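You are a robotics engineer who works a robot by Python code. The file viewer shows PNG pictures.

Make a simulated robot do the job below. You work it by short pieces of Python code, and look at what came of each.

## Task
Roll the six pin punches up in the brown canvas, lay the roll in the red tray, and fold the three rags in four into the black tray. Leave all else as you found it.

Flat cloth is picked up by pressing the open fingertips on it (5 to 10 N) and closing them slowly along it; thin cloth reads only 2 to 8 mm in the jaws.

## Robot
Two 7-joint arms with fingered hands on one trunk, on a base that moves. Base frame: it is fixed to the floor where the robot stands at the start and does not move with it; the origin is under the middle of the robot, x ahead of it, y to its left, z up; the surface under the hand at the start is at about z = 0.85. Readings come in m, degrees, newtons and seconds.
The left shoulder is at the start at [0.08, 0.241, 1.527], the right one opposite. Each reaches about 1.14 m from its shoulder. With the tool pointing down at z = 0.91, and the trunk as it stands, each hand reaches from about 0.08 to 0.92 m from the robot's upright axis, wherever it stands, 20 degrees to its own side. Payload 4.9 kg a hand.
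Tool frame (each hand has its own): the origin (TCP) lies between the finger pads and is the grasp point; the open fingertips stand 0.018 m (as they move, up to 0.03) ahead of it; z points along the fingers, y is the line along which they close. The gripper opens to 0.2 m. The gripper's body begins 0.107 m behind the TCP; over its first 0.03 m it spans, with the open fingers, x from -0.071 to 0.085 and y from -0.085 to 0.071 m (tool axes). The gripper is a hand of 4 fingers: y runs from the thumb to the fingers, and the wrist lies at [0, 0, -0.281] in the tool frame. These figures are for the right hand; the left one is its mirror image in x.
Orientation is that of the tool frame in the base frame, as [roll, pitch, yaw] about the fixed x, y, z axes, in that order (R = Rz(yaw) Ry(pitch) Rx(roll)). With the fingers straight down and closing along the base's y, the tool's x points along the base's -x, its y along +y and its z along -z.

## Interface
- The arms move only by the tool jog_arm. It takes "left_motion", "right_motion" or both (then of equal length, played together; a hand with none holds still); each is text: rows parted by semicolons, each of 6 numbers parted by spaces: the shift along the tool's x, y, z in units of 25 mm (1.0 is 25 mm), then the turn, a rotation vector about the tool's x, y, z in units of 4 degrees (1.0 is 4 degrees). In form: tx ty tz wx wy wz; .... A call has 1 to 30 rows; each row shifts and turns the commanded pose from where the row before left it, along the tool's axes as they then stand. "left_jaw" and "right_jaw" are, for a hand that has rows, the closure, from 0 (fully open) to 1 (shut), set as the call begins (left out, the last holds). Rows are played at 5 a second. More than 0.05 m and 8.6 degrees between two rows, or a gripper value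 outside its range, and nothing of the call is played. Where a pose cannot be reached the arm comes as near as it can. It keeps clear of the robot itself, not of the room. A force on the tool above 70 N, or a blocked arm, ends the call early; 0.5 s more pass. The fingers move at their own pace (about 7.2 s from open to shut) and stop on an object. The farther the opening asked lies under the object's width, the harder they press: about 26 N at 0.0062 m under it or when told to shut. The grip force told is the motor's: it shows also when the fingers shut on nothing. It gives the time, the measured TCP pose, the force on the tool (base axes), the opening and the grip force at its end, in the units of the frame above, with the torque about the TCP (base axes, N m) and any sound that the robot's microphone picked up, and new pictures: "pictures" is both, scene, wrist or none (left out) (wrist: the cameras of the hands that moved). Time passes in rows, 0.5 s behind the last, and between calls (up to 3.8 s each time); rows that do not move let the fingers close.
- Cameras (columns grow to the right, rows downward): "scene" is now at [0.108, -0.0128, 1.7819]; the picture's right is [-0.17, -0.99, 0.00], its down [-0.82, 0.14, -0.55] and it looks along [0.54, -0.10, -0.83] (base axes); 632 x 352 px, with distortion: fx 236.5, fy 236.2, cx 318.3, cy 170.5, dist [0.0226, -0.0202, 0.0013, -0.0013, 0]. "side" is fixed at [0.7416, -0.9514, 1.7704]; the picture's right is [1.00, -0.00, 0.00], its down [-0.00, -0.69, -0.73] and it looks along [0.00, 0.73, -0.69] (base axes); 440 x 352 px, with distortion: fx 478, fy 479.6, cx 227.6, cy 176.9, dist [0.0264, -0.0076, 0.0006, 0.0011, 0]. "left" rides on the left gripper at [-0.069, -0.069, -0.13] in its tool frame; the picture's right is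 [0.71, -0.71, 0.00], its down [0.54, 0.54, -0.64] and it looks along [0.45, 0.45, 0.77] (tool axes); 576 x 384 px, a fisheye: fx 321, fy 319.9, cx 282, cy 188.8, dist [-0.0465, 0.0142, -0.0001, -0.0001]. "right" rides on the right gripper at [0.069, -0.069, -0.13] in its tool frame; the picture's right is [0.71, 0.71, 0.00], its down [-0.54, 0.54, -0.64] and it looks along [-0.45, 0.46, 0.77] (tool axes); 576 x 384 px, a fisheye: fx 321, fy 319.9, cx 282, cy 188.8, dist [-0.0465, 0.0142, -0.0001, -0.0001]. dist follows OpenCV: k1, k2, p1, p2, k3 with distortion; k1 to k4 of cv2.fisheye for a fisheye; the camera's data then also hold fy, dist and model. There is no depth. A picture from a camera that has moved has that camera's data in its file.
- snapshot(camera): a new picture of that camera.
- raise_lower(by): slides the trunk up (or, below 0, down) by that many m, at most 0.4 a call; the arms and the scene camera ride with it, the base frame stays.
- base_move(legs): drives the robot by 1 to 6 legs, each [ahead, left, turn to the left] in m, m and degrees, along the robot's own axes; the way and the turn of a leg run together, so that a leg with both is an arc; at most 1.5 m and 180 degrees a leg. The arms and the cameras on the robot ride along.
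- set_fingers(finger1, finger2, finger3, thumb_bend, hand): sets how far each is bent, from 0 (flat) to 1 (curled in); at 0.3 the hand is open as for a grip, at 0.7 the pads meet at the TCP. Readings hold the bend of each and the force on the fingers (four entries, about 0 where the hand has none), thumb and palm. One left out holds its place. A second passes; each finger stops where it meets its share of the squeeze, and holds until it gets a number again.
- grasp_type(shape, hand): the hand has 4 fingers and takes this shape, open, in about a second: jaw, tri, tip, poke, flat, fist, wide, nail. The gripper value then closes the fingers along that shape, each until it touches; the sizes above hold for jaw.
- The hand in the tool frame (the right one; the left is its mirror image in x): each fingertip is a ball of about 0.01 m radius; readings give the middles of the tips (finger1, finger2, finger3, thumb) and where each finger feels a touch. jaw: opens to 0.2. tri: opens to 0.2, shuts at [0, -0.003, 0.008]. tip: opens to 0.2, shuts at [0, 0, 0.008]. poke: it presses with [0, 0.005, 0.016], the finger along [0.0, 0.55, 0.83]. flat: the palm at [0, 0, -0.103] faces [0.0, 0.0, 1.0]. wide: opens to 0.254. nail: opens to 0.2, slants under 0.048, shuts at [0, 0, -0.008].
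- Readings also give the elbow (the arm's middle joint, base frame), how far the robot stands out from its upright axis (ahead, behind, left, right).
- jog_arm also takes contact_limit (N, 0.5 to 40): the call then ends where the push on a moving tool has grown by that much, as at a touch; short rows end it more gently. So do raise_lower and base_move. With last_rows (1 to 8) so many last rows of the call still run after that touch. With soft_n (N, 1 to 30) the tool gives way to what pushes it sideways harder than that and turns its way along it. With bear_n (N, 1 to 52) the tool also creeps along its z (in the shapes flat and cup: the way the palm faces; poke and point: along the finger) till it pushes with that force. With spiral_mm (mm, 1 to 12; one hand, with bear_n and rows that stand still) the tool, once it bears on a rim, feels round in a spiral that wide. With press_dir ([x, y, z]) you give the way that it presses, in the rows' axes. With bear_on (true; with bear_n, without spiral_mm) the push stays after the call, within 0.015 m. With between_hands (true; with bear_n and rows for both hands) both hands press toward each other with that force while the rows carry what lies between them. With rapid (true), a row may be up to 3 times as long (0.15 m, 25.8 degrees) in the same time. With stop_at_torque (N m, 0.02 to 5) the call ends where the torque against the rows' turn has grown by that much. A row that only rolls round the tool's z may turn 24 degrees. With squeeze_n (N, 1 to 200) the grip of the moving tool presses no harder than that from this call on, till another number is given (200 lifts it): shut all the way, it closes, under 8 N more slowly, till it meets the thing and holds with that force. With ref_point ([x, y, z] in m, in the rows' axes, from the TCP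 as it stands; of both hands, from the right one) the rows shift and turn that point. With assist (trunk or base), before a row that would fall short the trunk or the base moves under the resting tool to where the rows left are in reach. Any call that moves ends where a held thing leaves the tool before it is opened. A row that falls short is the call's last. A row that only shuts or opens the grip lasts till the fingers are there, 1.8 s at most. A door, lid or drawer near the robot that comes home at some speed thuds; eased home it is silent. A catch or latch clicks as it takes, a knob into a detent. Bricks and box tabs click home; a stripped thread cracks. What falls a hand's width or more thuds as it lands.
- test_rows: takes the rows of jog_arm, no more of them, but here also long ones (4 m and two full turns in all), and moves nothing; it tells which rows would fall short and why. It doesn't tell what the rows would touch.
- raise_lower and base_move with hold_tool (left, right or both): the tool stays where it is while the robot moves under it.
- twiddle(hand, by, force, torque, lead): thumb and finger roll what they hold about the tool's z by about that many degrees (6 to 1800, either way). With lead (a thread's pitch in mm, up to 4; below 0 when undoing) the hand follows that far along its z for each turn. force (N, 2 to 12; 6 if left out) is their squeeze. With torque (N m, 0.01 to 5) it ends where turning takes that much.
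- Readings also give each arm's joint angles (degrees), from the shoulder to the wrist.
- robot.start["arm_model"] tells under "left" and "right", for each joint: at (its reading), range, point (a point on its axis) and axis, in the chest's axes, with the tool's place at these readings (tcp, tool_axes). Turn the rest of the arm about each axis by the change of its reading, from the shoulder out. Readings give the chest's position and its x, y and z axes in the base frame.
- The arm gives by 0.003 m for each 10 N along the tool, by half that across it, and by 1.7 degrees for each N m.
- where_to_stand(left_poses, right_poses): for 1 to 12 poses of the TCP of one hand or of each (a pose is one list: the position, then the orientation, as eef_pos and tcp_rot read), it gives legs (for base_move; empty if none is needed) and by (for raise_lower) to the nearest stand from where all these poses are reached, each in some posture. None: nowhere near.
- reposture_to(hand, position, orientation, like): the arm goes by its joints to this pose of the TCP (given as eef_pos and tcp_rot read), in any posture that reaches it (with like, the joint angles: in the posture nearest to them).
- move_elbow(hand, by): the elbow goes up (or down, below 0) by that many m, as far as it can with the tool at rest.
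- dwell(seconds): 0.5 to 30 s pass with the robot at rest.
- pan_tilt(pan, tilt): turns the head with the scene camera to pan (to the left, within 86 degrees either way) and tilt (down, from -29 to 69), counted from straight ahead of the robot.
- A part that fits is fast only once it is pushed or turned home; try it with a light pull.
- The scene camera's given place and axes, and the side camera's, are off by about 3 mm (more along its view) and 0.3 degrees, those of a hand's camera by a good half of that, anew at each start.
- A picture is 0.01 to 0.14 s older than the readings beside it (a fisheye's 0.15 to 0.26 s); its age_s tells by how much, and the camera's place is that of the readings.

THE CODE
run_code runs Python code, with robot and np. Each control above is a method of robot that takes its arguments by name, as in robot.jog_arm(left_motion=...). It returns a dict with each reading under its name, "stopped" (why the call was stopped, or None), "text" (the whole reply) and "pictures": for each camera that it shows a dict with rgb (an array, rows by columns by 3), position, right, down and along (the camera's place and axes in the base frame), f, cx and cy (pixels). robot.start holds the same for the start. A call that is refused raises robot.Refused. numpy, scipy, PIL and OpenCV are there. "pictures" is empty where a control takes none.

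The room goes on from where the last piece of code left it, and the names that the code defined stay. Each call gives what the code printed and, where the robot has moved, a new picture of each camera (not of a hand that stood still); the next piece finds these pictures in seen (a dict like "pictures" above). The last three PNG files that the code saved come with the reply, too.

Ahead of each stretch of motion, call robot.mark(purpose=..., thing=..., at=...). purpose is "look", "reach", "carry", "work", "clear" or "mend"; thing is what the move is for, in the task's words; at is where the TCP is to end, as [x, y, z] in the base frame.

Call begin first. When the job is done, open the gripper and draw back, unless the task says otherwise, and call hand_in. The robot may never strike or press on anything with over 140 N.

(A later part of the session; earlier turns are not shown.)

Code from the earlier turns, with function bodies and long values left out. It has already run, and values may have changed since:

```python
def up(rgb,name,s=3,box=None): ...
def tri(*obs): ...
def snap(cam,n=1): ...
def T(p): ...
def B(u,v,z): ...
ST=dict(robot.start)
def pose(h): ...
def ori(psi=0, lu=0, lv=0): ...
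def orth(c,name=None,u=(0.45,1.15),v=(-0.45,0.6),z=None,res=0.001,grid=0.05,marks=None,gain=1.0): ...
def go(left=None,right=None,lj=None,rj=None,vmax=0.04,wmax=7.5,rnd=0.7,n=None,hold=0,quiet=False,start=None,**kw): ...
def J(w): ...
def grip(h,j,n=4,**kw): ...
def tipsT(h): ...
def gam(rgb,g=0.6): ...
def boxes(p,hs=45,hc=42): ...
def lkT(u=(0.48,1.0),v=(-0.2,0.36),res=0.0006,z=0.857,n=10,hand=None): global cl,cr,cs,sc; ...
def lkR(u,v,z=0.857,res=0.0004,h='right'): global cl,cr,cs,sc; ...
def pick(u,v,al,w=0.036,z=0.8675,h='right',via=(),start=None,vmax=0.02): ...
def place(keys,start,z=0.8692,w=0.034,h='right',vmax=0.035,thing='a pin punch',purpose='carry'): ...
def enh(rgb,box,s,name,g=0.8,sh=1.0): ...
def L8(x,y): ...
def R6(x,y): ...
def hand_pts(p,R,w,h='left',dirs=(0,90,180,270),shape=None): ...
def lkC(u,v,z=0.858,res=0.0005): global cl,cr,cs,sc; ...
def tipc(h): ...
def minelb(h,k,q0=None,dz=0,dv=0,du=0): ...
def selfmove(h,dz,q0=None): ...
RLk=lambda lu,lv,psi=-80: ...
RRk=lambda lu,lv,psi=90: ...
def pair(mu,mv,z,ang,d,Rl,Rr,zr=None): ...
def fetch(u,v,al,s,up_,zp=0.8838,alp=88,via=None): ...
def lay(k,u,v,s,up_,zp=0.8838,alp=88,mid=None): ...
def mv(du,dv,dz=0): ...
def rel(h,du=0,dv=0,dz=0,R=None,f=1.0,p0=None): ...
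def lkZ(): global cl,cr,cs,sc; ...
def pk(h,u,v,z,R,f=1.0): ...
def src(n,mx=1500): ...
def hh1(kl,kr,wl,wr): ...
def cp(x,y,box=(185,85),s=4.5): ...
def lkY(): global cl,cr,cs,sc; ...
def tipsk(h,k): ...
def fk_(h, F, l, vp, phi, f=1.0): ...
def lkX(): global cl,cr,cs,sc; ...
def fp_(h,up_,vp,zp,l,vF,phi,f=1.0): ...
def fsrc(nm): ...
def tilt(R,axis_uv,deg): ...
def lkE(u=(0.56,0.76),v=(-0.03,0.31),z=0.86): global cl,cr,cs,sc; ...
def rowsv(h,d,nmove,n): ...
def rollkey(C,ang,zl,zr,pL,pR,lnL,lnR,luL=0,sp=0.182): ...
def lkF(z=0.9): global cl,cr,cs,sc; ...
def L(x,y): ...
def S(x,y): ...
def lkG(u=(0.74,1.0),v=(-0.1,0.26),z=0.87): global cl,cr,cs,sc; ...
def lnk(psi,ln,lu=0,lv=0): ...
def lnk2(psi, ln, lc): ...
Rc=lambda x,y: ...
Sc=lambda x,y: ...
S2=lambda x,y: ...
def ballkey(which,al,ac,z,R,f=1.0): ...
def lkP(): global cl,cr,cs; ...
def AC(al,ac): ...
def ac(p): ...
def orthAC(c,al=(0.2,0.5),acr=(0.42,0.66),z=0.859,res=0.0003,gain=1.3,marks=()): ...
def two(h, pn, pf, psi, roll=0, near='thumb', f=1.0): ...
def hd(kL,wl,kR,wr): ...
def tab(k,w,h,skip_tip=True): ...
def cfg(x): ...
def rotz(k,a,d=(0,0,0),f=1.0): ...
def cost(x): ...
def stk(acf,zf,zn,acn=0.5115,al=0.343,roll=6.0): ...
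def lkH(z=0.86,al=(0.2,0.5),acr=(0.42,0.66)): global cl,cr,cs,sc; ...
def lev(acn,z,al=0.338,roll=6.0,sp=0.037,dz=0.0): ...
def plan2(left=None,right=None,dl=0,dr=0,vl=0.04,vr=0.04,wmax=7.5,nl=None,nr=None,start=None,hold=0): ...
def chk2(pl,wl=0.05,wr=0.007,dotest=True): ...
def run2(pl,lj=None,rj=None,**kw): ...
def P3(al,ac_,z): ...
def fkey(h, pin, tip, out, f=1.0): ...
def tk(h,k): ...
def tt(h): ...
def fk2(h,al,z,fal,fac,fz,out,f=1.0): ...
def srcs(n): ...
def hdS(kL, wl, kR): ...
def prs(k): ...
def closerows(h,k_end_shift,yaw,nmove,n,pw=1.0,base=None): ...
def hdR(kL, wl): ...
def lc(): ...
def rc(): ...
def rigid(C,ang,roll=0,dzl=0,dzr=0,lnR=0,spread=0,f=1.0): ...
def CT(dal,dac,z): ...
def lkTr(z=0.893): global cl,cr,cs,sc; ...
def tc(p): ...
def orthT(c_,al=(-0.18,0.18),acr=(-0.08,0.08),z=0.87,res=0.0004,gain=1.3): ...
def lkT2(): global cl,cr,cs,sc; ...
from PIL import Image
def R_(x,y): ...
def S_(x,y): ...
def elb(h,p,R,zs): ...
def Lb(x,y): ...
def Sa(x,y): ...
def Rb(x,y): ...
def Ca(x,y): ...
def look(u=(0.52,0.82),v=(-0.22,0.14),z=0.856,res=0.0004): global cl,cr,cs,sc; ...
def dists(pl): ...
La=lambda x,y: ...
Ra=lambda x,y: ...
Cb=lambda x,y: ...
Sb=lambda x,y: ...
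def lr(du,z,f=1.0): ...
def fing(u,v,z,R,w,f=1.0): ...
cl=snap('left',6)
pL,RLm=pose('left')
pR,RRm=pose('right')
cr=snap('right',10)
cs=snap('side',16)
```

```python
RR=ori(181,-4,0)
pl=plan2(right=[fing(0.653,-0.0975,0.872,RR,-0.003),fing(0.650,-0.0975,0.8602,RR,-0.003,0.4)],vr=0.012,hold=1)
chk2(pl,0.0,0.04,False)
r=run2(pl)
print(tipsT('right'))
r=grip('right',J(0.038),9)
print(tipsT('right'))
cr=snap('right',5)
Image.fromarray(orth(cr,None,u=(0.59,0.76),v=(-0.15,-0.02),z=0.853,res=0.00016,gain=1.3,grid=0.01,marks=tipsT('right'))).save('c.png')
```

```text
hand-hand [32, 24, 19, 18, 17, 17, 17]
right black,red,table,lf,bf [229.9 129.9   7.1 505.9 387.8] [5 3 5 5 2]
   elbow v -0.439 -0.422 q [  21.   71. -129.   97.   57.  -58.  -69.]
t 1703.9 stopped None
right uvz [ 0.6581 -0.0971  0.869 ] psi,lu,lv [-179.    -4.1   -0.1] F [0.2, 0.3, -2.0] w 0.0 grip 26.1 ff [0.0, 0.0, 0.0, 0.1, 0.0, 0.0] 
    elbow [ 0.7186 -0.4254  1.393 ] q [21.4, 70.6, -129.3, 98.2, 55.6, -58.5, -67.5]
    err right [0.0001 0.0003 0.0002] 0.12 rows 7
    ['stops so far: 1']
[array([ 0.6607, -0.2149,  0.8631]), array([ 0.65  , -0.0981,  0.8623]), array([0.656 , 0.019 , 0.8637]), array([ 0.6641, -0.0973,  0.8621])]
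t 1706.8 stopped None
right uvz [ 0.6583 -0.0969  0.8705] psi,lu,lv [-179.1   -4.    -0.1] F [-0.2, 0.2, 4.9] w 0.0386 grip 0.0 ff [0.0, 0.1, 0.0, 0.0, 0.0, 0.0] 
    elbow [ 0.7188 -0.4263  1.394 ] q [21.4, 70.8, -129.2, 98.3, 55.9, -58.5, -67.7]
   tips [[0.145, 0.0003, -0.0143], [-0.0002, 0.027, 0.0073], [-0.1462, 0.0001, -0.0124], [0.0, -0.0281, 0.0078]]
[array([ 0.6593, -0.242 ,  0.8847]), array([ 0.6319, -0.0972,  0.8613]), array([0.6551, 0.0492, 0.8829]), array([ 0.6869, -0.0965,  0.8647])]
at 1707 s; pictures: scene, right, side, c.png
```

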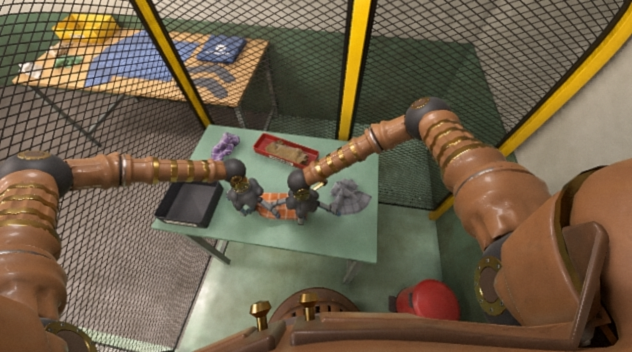

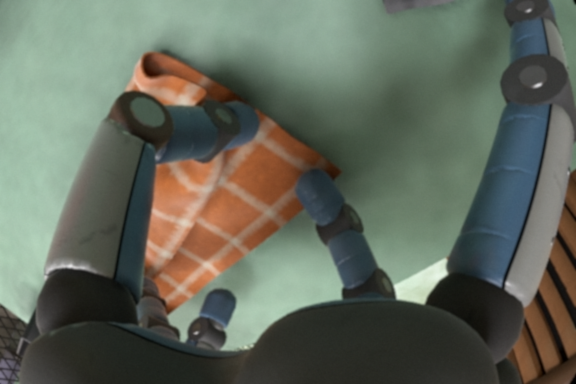

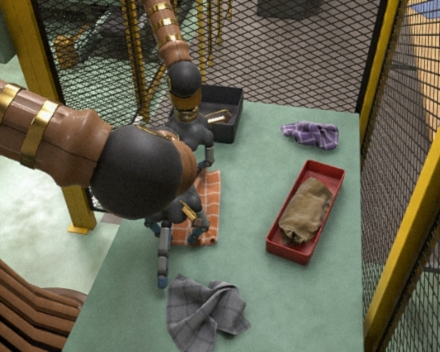

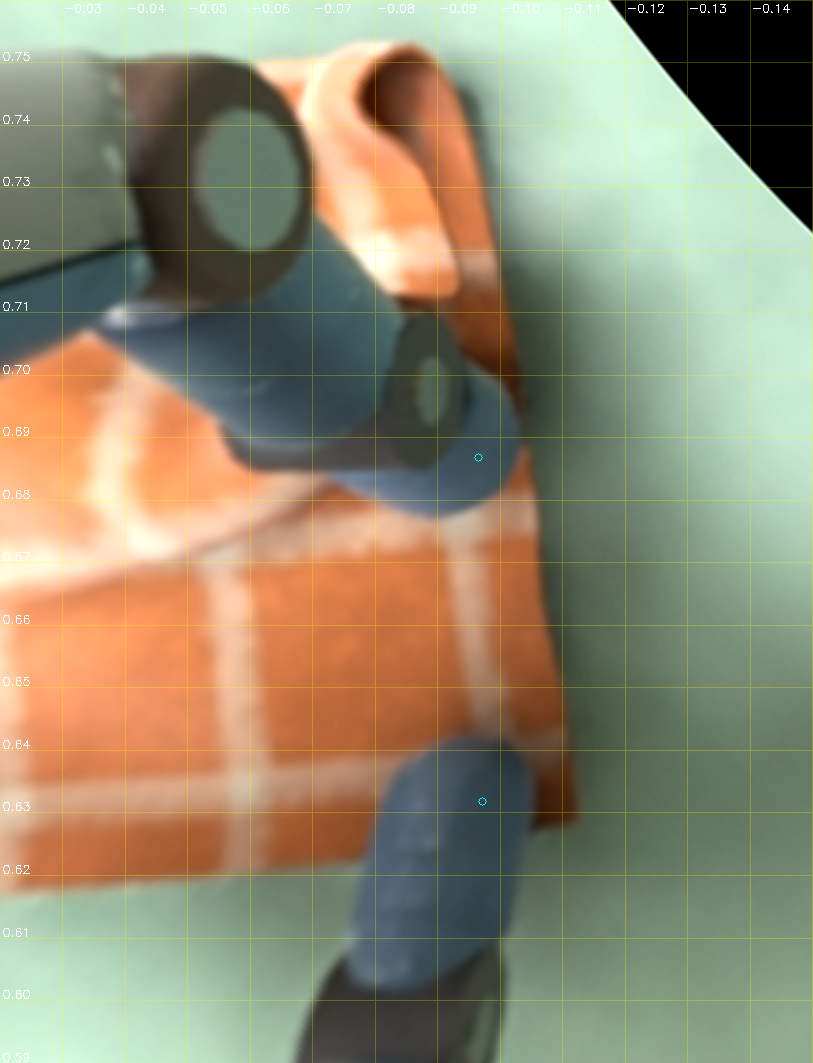

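```python
RR=ori(181,0,0)
r=go(right=[fing(0.632,-0.097,0.8598,RR,0.036,0.5)],vmax=0.01,wmax=2,hold=1)
print(tipsT('right'))
r=grip('right',1.0,9,bear_n=8)
cr=snap('right',4);cl=snap('left',3);up(np.hstack([gam(cl['rgb'],0.8),gam(cr['rgb'],0.75)]),'a.png',1.7)
```

```text
t 1708.5 stopped None
right uvz [ 0.6607 -0.0965  0.8698] psi,lu,lv [-179.2   -0.     0.2] F [0.4, -0.8, 9.1] w 0.0383 grip 0.1 ff [0.0, 0.1, 0.1, 0.0, 0.0, 0.1] 
    elbow [ 0.7194 -0.4293  1.395 ] q [21.9, 70.8, -128.1, 95.7, 62.3, -57.0, -73.6]
    err right [ 0.0007 -0.      0.002 ] 0.28 rows 7
    ["right joints allow a turn about the tool's z of: [300.0, -110.0]", 'stops so far: 1']
[array([ 0.6624, -0.2415,  0.8846]), array([ 0.6316, -0.097 ,  0.8618]), array([0.6586, 0.0497, 0.8817]), array([ 0.6888, -0.0962,  0.862 ])]
t 1712.1 stopped None
right uvz [ 0.66   -0.0961  0.8704] psi,lu,lv [-179.2   -0.1    0.2] F [1.9, 1.5, 7.8] w 0.0 grip 26.0 ff [0.0, 0.0, 0.0, 0.1, 3.2, 0.1] 
    elbow [ 0.7191 -0.4283  1.395 ] q [21.8, 70.8, -128.1, 95.9, 62.1, -57.1, -73.4]
   tips [[0.1161, 0.0, 0.006], [-0.0003, 0.0094, 0.0078], [-0.1159, 0.0005, 0.0061], [-0.0002, -0.0083, 0.009]]
at 1712 s; pictures: scene, right, side, a.png
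```

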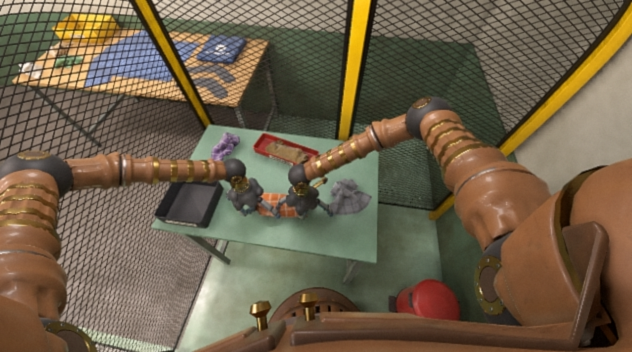

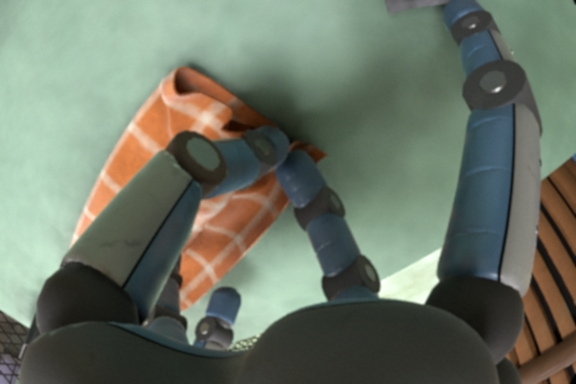

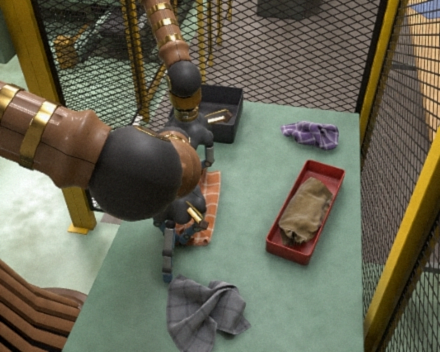

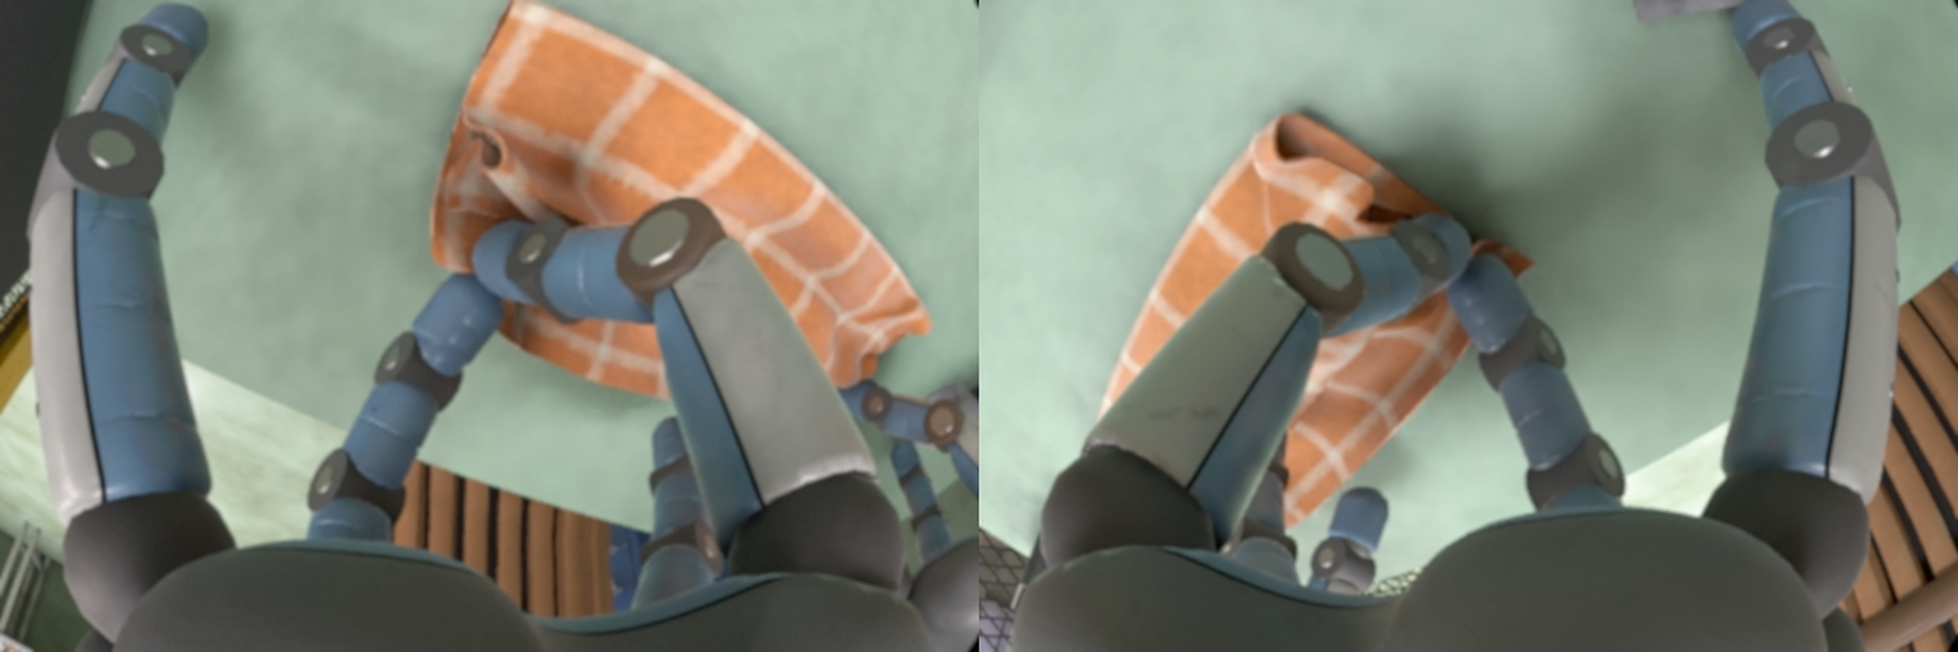

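```python
robot.mark(purpose="mend",thing="orange rag",at=[float(x) for x in B(0.545,0.012,1.11)])
Rq=ori(164)
a0=pair(0.645,0.012,0.925,94,0.213,ori(166),ori(175))
a1=pair(0.60,0.012,1.04,92,0.212,Rq,ori(168))
a2=pair(0.545,0.012,1.095,90,0.214,Rq,Rq)
pl=plan2(left=[a0[0],a1[0],a2[0]],right=[a0[1],a1[1],a2[1]],nl=15,nr=15)
chk2(pl,0.0,0.0,False);dists(pl)
r=run2(pl)
print(ST['left_fingertips'],ST['right_fingertips'])
```

```text
hand-hand [24, 24, 26, 30, 32, 32, 33, 33, 34, 35, 35, 35, 34, 34, 34]
left black,red,table,lf,bf [ 17.6 207.8  30.  293.6 388.4] [0 0 0 0 1]
   elbow v 0.366 0.43 q [  51.   94. -121.  130.   72.  -64. -132.]
right black,red,table,lf,bf [227.6 136.9   8.4 503.4 379.9] [2 0 0 3 0]
   elbow v -0.454 -0.428 q [  24.   83. -113.  128.   70.  -76.  -38.]
d [217, 216, 215, 214, 214, 213, 213, 213, 212, 212, 213, 213, 213, 214, 214]
t 1716.3 stopped None
left uvz [0.5444 0.1183 1.1028] psi,lu,lv [164.    0.1  -0. ] F [0.6, -0.6, -1.9] w 0.0158 grip 26.3 ff [0.0, 0.0, 0.1, 0.0, 0.1, 0.1] 
    elbow [0.3457 0.4297 1.573 ] q [51.3, 93.7, -120.5, 130.7, 71.7, -65.0, -131.4]
right uvz [ 0.5448 -0.0963  1.1008] psi,lu,lv [164.6  -0.1  -0.3] F [0.8, 0.0, -2.8] w 0.0 grip 25.7 ff [0.1, 0.0, 0.0, 0.0, 0.0, 0.1] 
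    elbow [ 0.7464 -0.4437  1.489 ] q [24.3, 82.3, -113.3, 128.9, 68.4, -77.1, -37.8]
    err left [-0.0006 -0.0007 -0.0002] 0.1 rows 15
    err right [-0.0002 -0.0013 -0.0022] 0.67 rows 15
    ['stops so far: 1']
[[-0.1158, 0.0002, 0.0057], [0.0013, 0.0067, 0.0016], [0.1165, 0.0003, 0.0056], [0.0006, -0.0108, 0.0039]] [[0.1161, 0.0, 0.006], [-0.0003, 0.0094, 0.0078], [-0.1159, 0.0005, 0.0061], [-0.0002, -0.0083, 0.009]]
at 1717 s; pictures: scene, right, left, side
```

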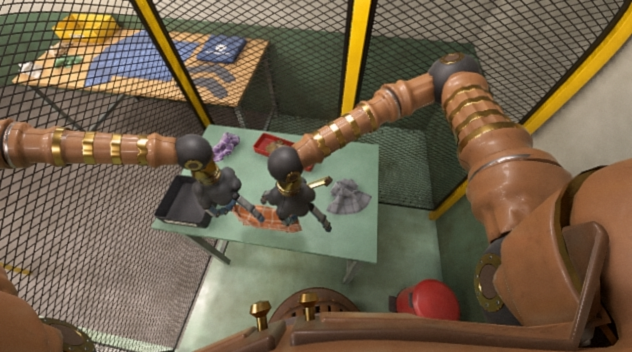

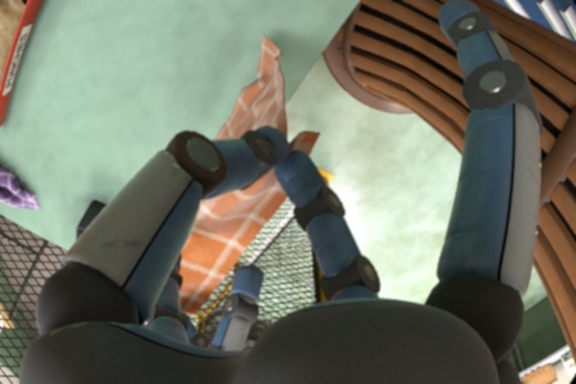

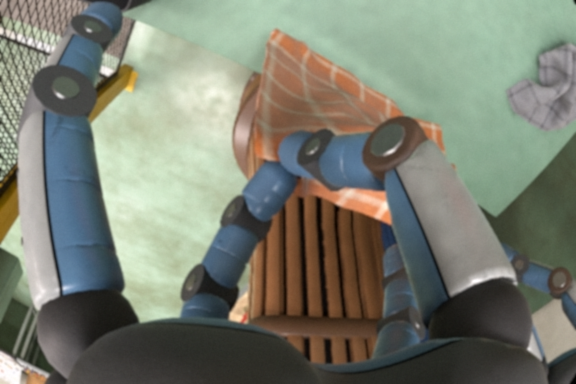

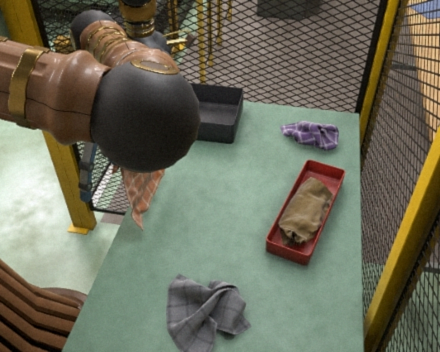

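```python
cs=snap('side',8);sc=snap('scene',16);cr=snap('right',5);cl=snap('left',5)
a=enh(cl['rgb'],(230,15,480,235),4,None,0.8,1.2); b=enh(cr['rgb'],(150,20,340,340),2.75,None,0.8,1.2)
Image.fromarray(np.hstack([a,b])).save('a.png')
a=enh(sc['rgb'],(210,185,320,245),11,None,0.75,1.4); b=enh(cs['rgb'],(105,160,175,235),8.8,None,0.75,1.2)
Image.fromarray(np.hstack([a,b])).save('b.png')
```

```text
at 1718 s; pictures: a.png, b.png
```

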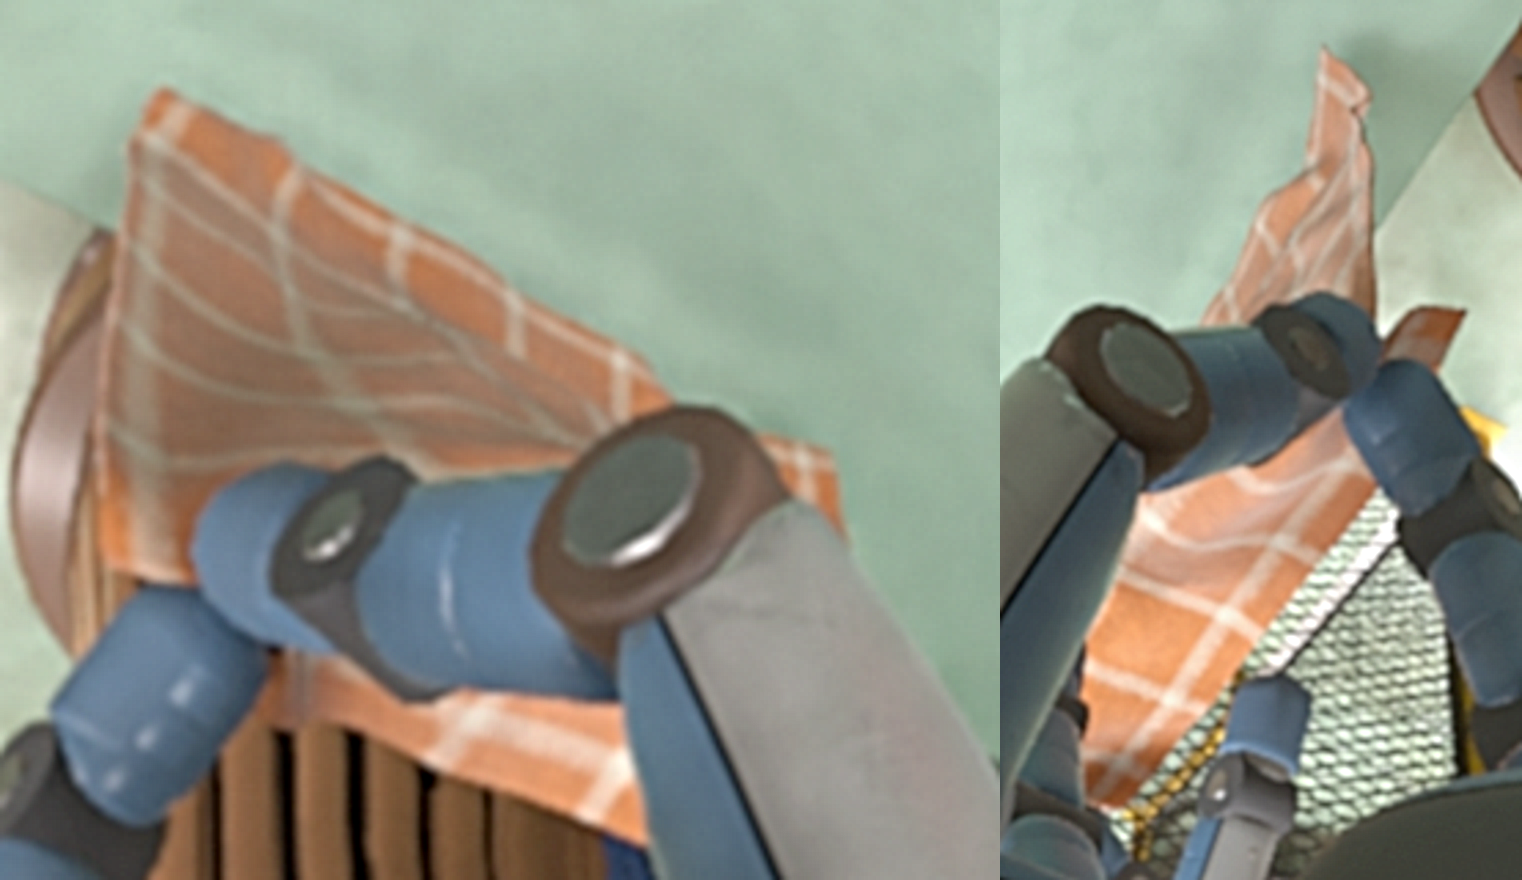

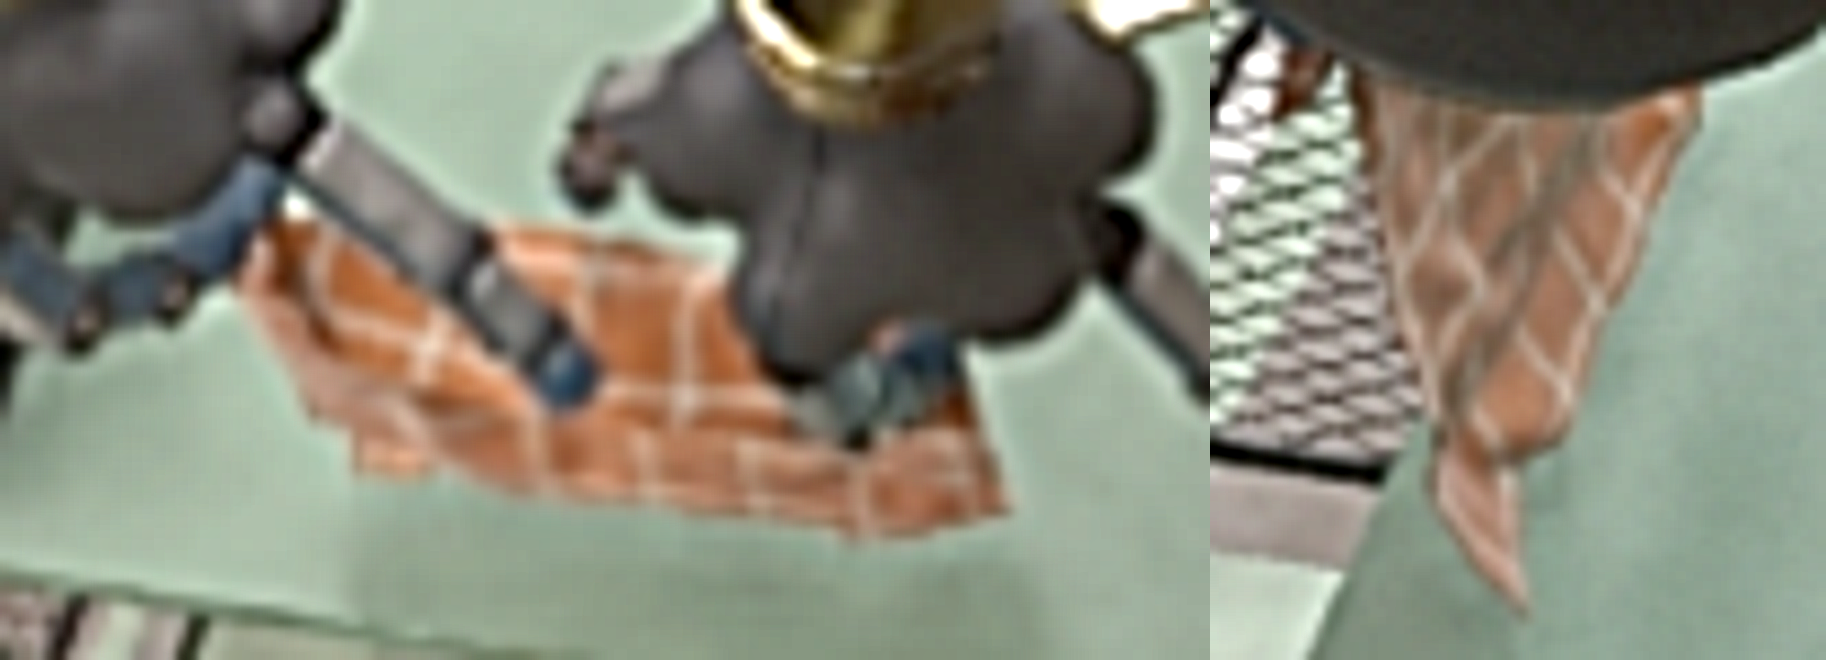

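```python
La=lambda x,y:(cl,230+x/4-0.4,15+y/4-0.4)
Sb=lambda x,y:(cs,105+(x-1210)/8.8-0.5,160+y/8.8-0.5)
p,e=tri(La(163,88),Cb(355,470));print('Lc',T(p),e)
p,e=tri(Ra(1325,48),Cb(1010,510),Sb(1528,612),La(835,453));print('Rc',T(p),e)
print(tipc('left'),tipc('right'))
```

```text
Lc [0.553  0.1437 0.8875] [0.0047, 0.0047]
Rc [ 0.5675 -0.1015  0.8906] [0.0044, 0.0066, 0.0052, 0.0028]
[0.5461 0.1169 1.1   ] [ 0.5444 -0.0959  1.0924]
at 1718 s; pictures: none, as the robot has not moved
```

```python
robot.mark(purpose="mend",thing="orange rag",at=[float(x) for x in B(0.785,0.012,0.912)])
ks=[pair(0.575,0.012,1.058,90,0.215,Rq,Rq),pair(0.665,0.012,0.99,90,0.217,Rq,Rq),pair(0.745,0.012,0.93,90,0.218,Rq,Rq),pair(0.785,0.012,0.904,90,0.218,Rq,Rq)]
pl=plan2(left=[k[0] for k in ks],right=[k[1] for k in ks],nl=17,nr=17)
chk2(pl,0.0,0.0,False)
r=run2(pl)
look(u=(0.52,0.84),v=(-0.16,0.20),res=0.0004)
```

```text
hand-hand [34, 34, 35, 35, 35, 36, 36, 36, 36, 36, 36, 36, 36, 36, 36, 36, 36]
left black,red,table,lf,bf [ 58.2  83.5  43.  293.2 237.7] [11 16 16 16 16]
   elbow v 0.294 0.429 q [  26.   73. -119.   73.   80.  -58. -160.]
right black,red,table,lf,bf [243.4  50.4  43.  509.8 272.9] [11 16 16  2 16]
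   elbow v -0.466 -0.445 q [  25.   72. -120.   84.   73.  -60.  -77.]
t 1722.2 stopped None
left uvz [0.786  0.1207 0.9125] psi,lu,lv [164.1  -0.2  -0. ] F [0.0, -1.4, 0.0] w 0.0158 grip 26.0 ff [0.1, 0.1, 0.0, 0.1, 0.1, 0.1] 
    elbow [0.4807 0.2967 1.424 ] q [26.6, 74.1, -120.1, 75.3, 79.7, -57.3, -157.9]
right uvz [ 0.7847 -0.1001  0.9113] psi,lu,lv [163.6   0.1   0.1] F [0.7, 0.3, -0.7] w 0.0 grip 25.8 ff [0.0, 0.0, 0.0, 0.0, 0.0, 0.0] 
    elbow [ 0.7262 -0.4504  1.415 ] q [25.1, 72.9, -120.5, 85.5, 72.6, -59.5, -75.5]
    err left [ 0.001  -0.0003  0.0005] 0.24 rows 17
    err right [-0.0003 -0.0031 -0.0007] 0.42 rows 17
    ['stops so far: 1']
at 1722 s; pictures: scene, right, left, side, a.png, b.png, c.png
```

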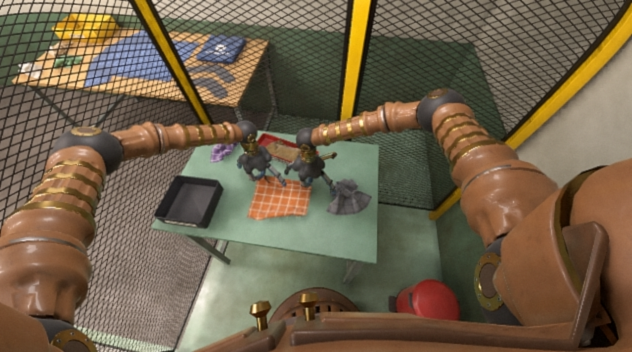

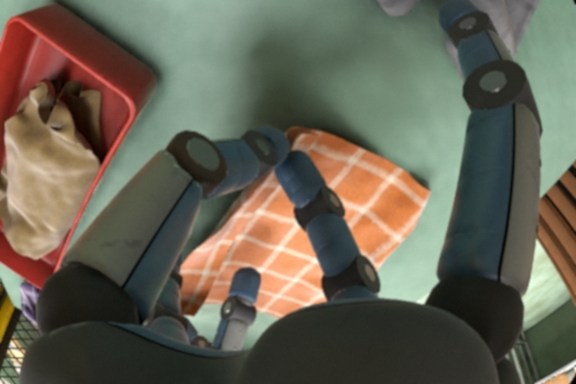

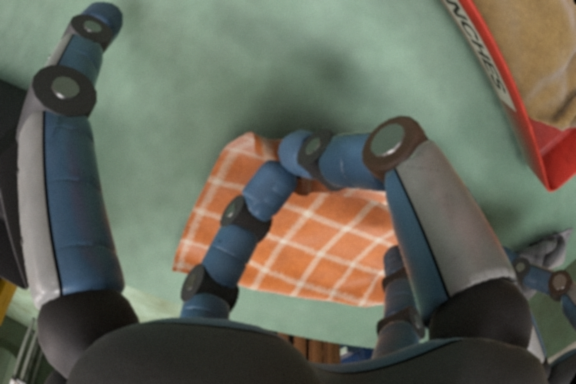

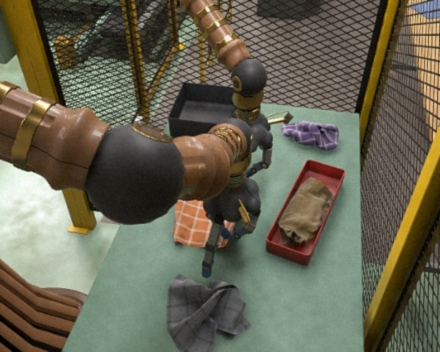

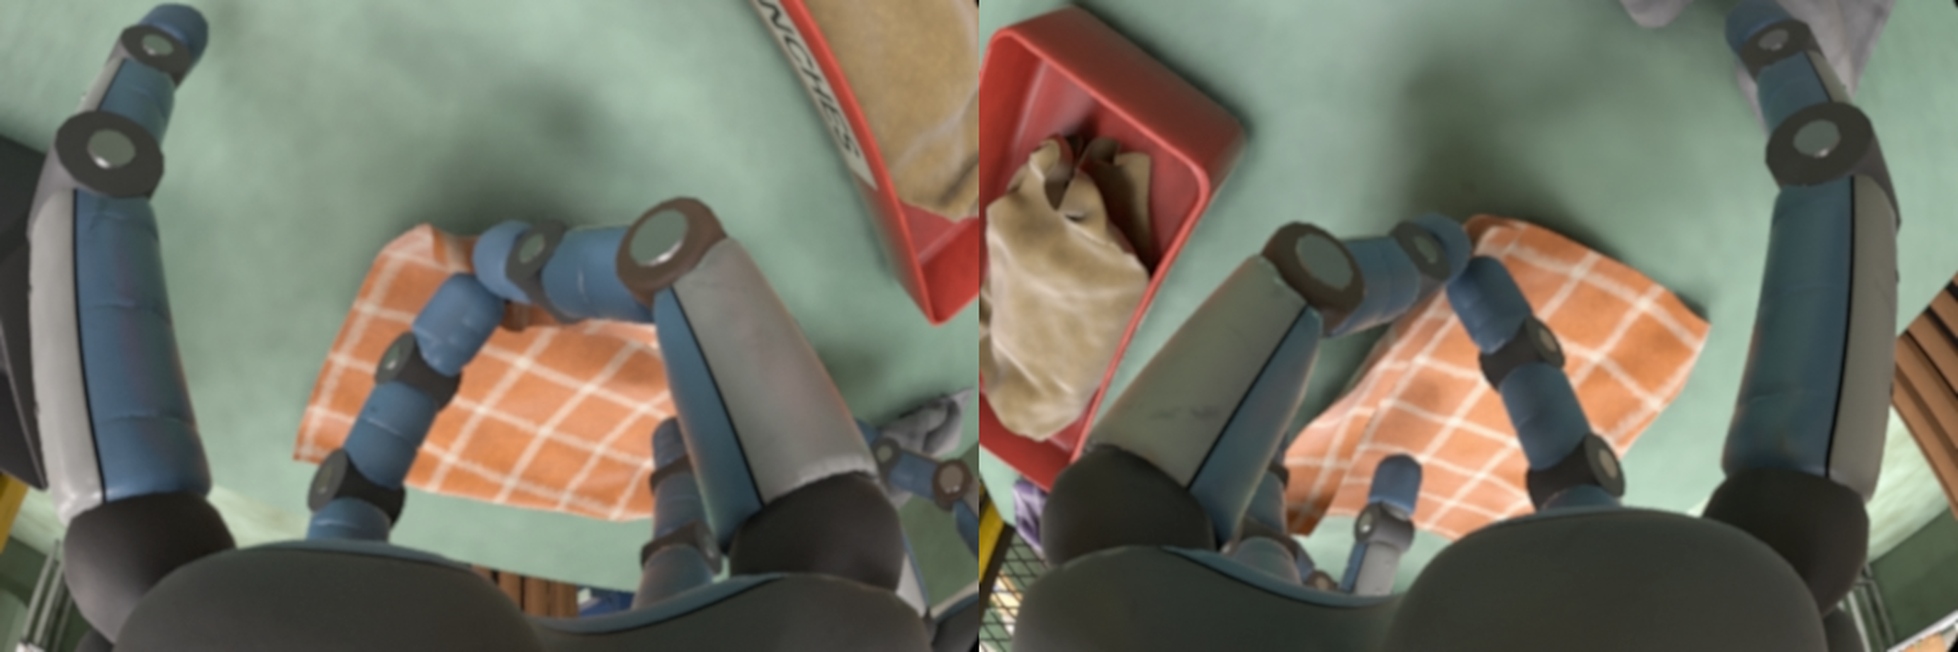

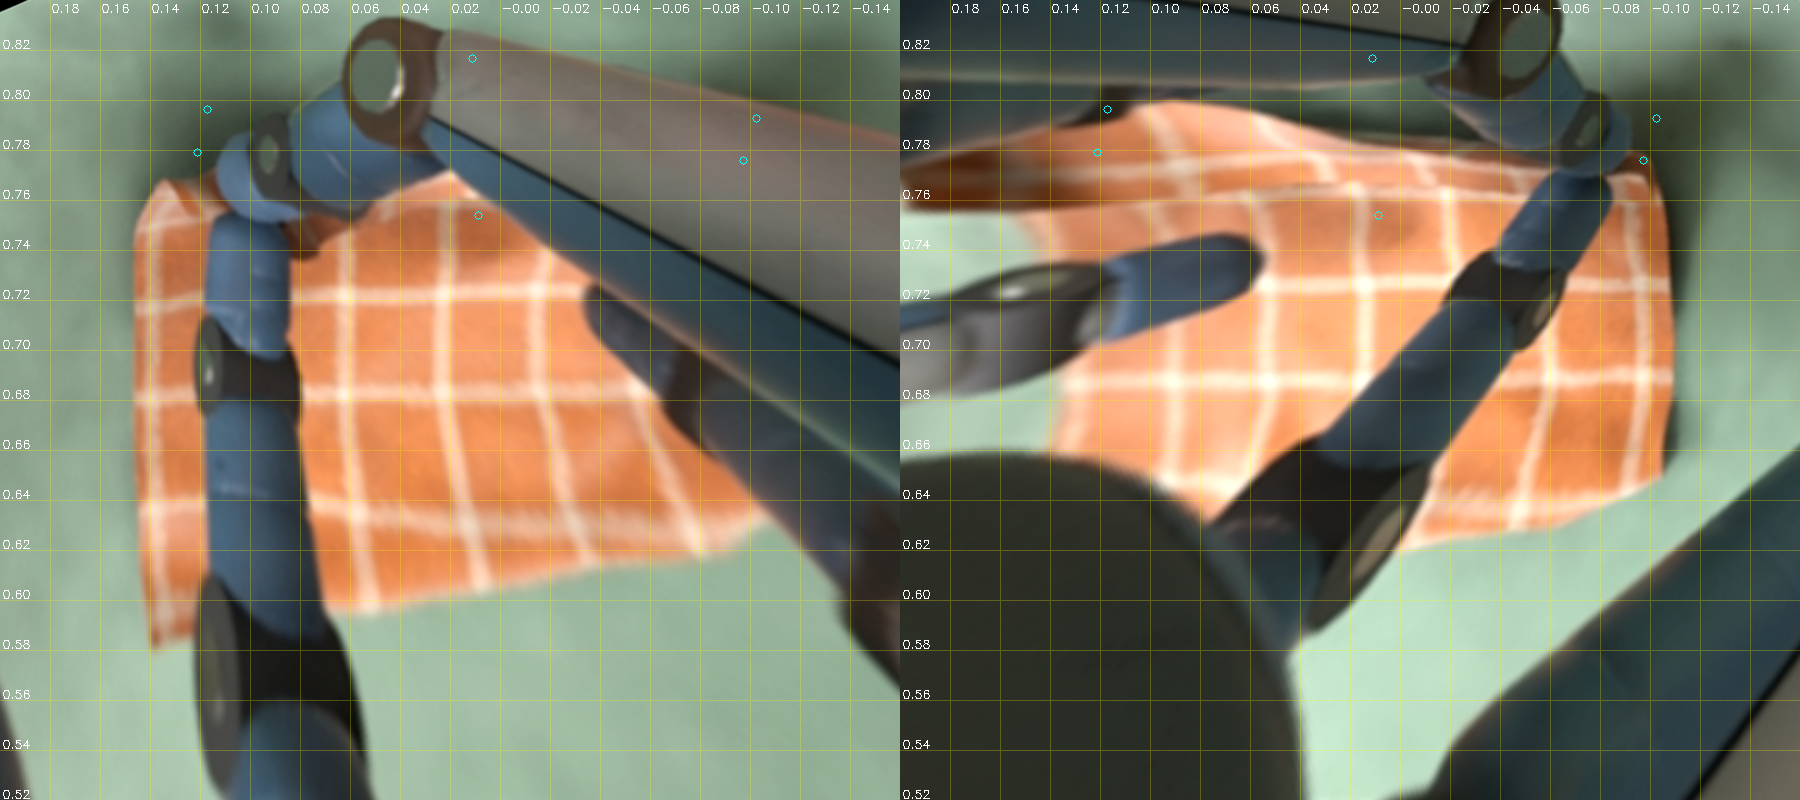

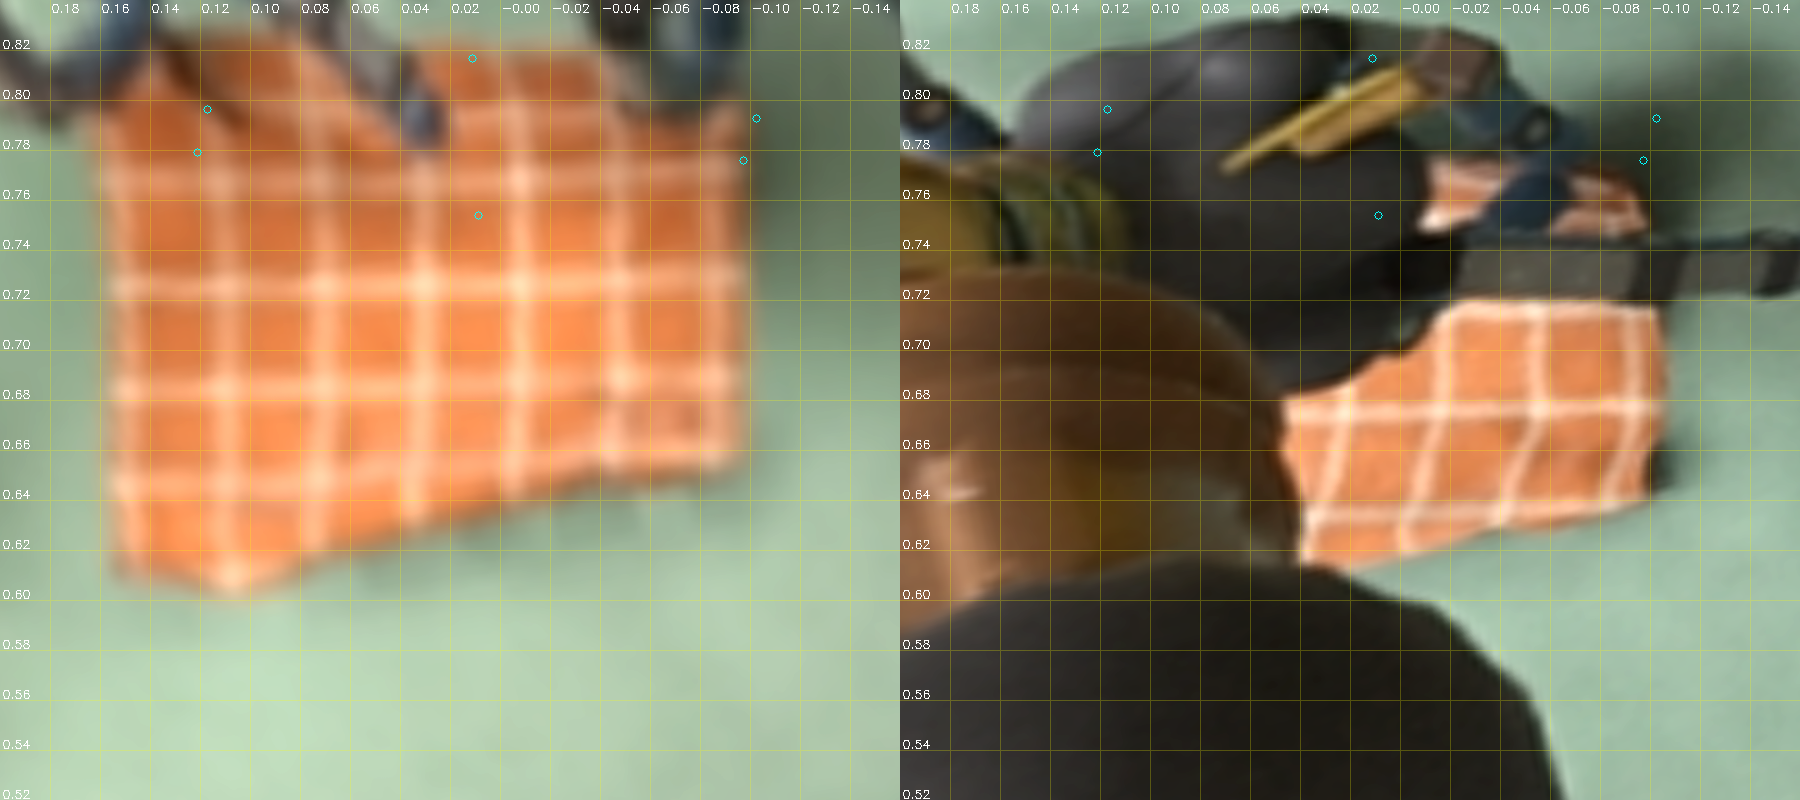

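```python
robot.mark(purpose="mend",thing="orange rag",at=[float(x) for x in B(0.465,0.012,1.02)])
def kk(u,z,d=0.216,v=0.012,ang=90): return pair(u,v,z,ang,d,Rq,Rq)
ks=[kk(0.72,0.99),kk(0.62,1.07),kk(0.52,1.085),kk(0.462,1.06),kk(0.46,1.005)]
pl=plan2(left=[k[0] for k in ks],right=[k[1] for k in ks],nl=19,nr=19)
chk2(pl,0.0,0.0,True)
```

```text
hand-hand [36, 36, 36, 35, 35, 35, 35, 35, 35, 35, 35, 35, 35, 35, 35, 35, 35, 35, 35]
left black,red,table,lf,bf [ 78.6  92.6  50.9 293.5 243.1] [3 0 0 0 0]
   elbow v 0.3 0.447 q [  56.   85. -134.  133.   53.  -63. -126.]
right black,red,table,lf,bf [251.4  59.9  49.8 510.2 278.7] [ 3  0  0 10  0]
   elbow v -0.47 -0.39 q [  17.   73. -123.  127.   56.  -76.  -27.]
every row is in reach
at 1722 s; pictures: scene, side
```

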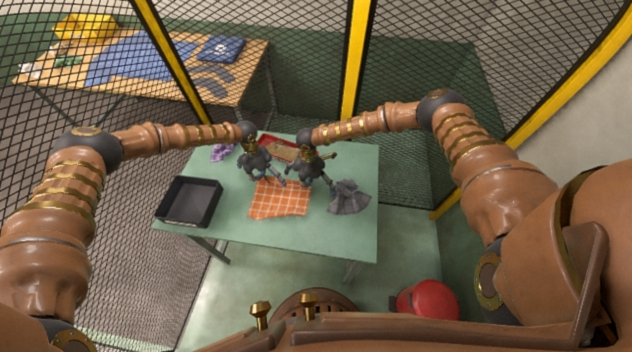

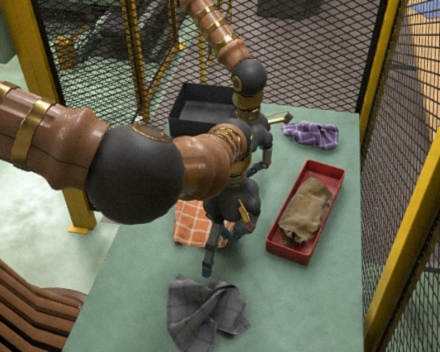

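```python
r=run2(pl)
assert not r.get('stopped')
robot.mark(purpose="mend",thing="orange rag",at=[float(x) for x in B(0.76,0.012,0.912)])
ks=[kk(0.51,0.955),kk(0.60,0.918,0.218),kk(0.76,0.904,0.219)]
pl=plan2(left=[k[0] for k in ks],right=[k[1] for k in ks],nl=16,nr=16)
chk2(pl,0.0,0.0,False)
r=run2(pl)
look(u=(0.50,0.82),v=(-0.16,0.20),res=0.0004)
```

```text
t 1727.1 stopped None
left uvz [0.4598 0.1208 1.014 ] psi,lu,lv [164.    0.2   0.1] F [0.9, -2.0, 0.6] w 0.0158 grip 25.8 ff [0.0, 0.0, 0.0, 0.1, 0.0, 0.0] 
    elbow [0.3038 0.4424 1.505 ] q [56.1, 85.8, -133.9, 133.6, 53.7, -63.2, -126.0]
right uvz [ 0.4596 -0.0951  1.013 ] psi,lu,lv [164.1   0.2   0.1] F [0.0, 0.8, -1.3] w 0.0 grip 26.0 ff [0.0, 0.1, 0.0, 0.1, 0.0, 0.1] 
    elbow [ 0.7262 -0.3884  1.419 ] q [16.5, 73.7, -122.9, 127.1, 56.3, -75.7, -26.2]
    err left [-0.0002  0.0008  0.001 ] 0.28 rows 19
    err right [-0.0004  0.0009  0.    ] 0.3 rows 19
    ['stops so far: 1']
hand-hand [34, 35, 35, 35, 35, 35, 36, 36, 36, 36, 36, 36, 36, 36, 36, 36]
left black,red,table,lf,bf [ 18.8 102.7  43.  292.7 262.7] [10 15 15 15 15]
   elbow v 0.31 0.442 q [  29.   74. -120.   78.   78.  -58. -156.]
right black,red,table,lf,bf [235.6  69.4  43.  509.2 297.9] [10 15 15  0 15]
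   elbow v -0.438 -0.391 q [  23.   75. -124.   87.   74.  -56.  -72.]
t 1732.0 stopped None
left uvz [0.7607 0.1209 0.9121] psi,lu,lv [164.   -0.2   0.2] F [0.0, -2.3, -0.9] w 0.0158 grip 26.1 ff [0.1, 0.0, 0.1, 0.0, 0.0, 0.0] 
    elbow [0.4675 0.3126 1.426 ] q [29.4, 74.3, -121.1, 80.2, 77.2, -57.2, -155.1]
right uvz [ 0.7607 -0.0981  0.9128] psi,lu,lv [164.2  -0.4  -0.3] F [0.5, 0.2, -1.3] w 0.0 grip 26.1 ff [0.1, 0.1, 0.0, 0.1, 0.0, 0.0] 
    elbow [ 0.7337 -0.4409  1.435 ] q [23.5, 75.8, -124.6, 89.3, 72.6, -56.1, -70.3]
    err left [ 0.0007 -0.0006  0.0001] 0.22 rows 16
    err right [ 0.0007 -0.0006  0.0008] 0.54 rows 16
    ['stops so far: 1']
at 1732 s; pictures: scene, right, left, side, a.png, b.png, c.png
```

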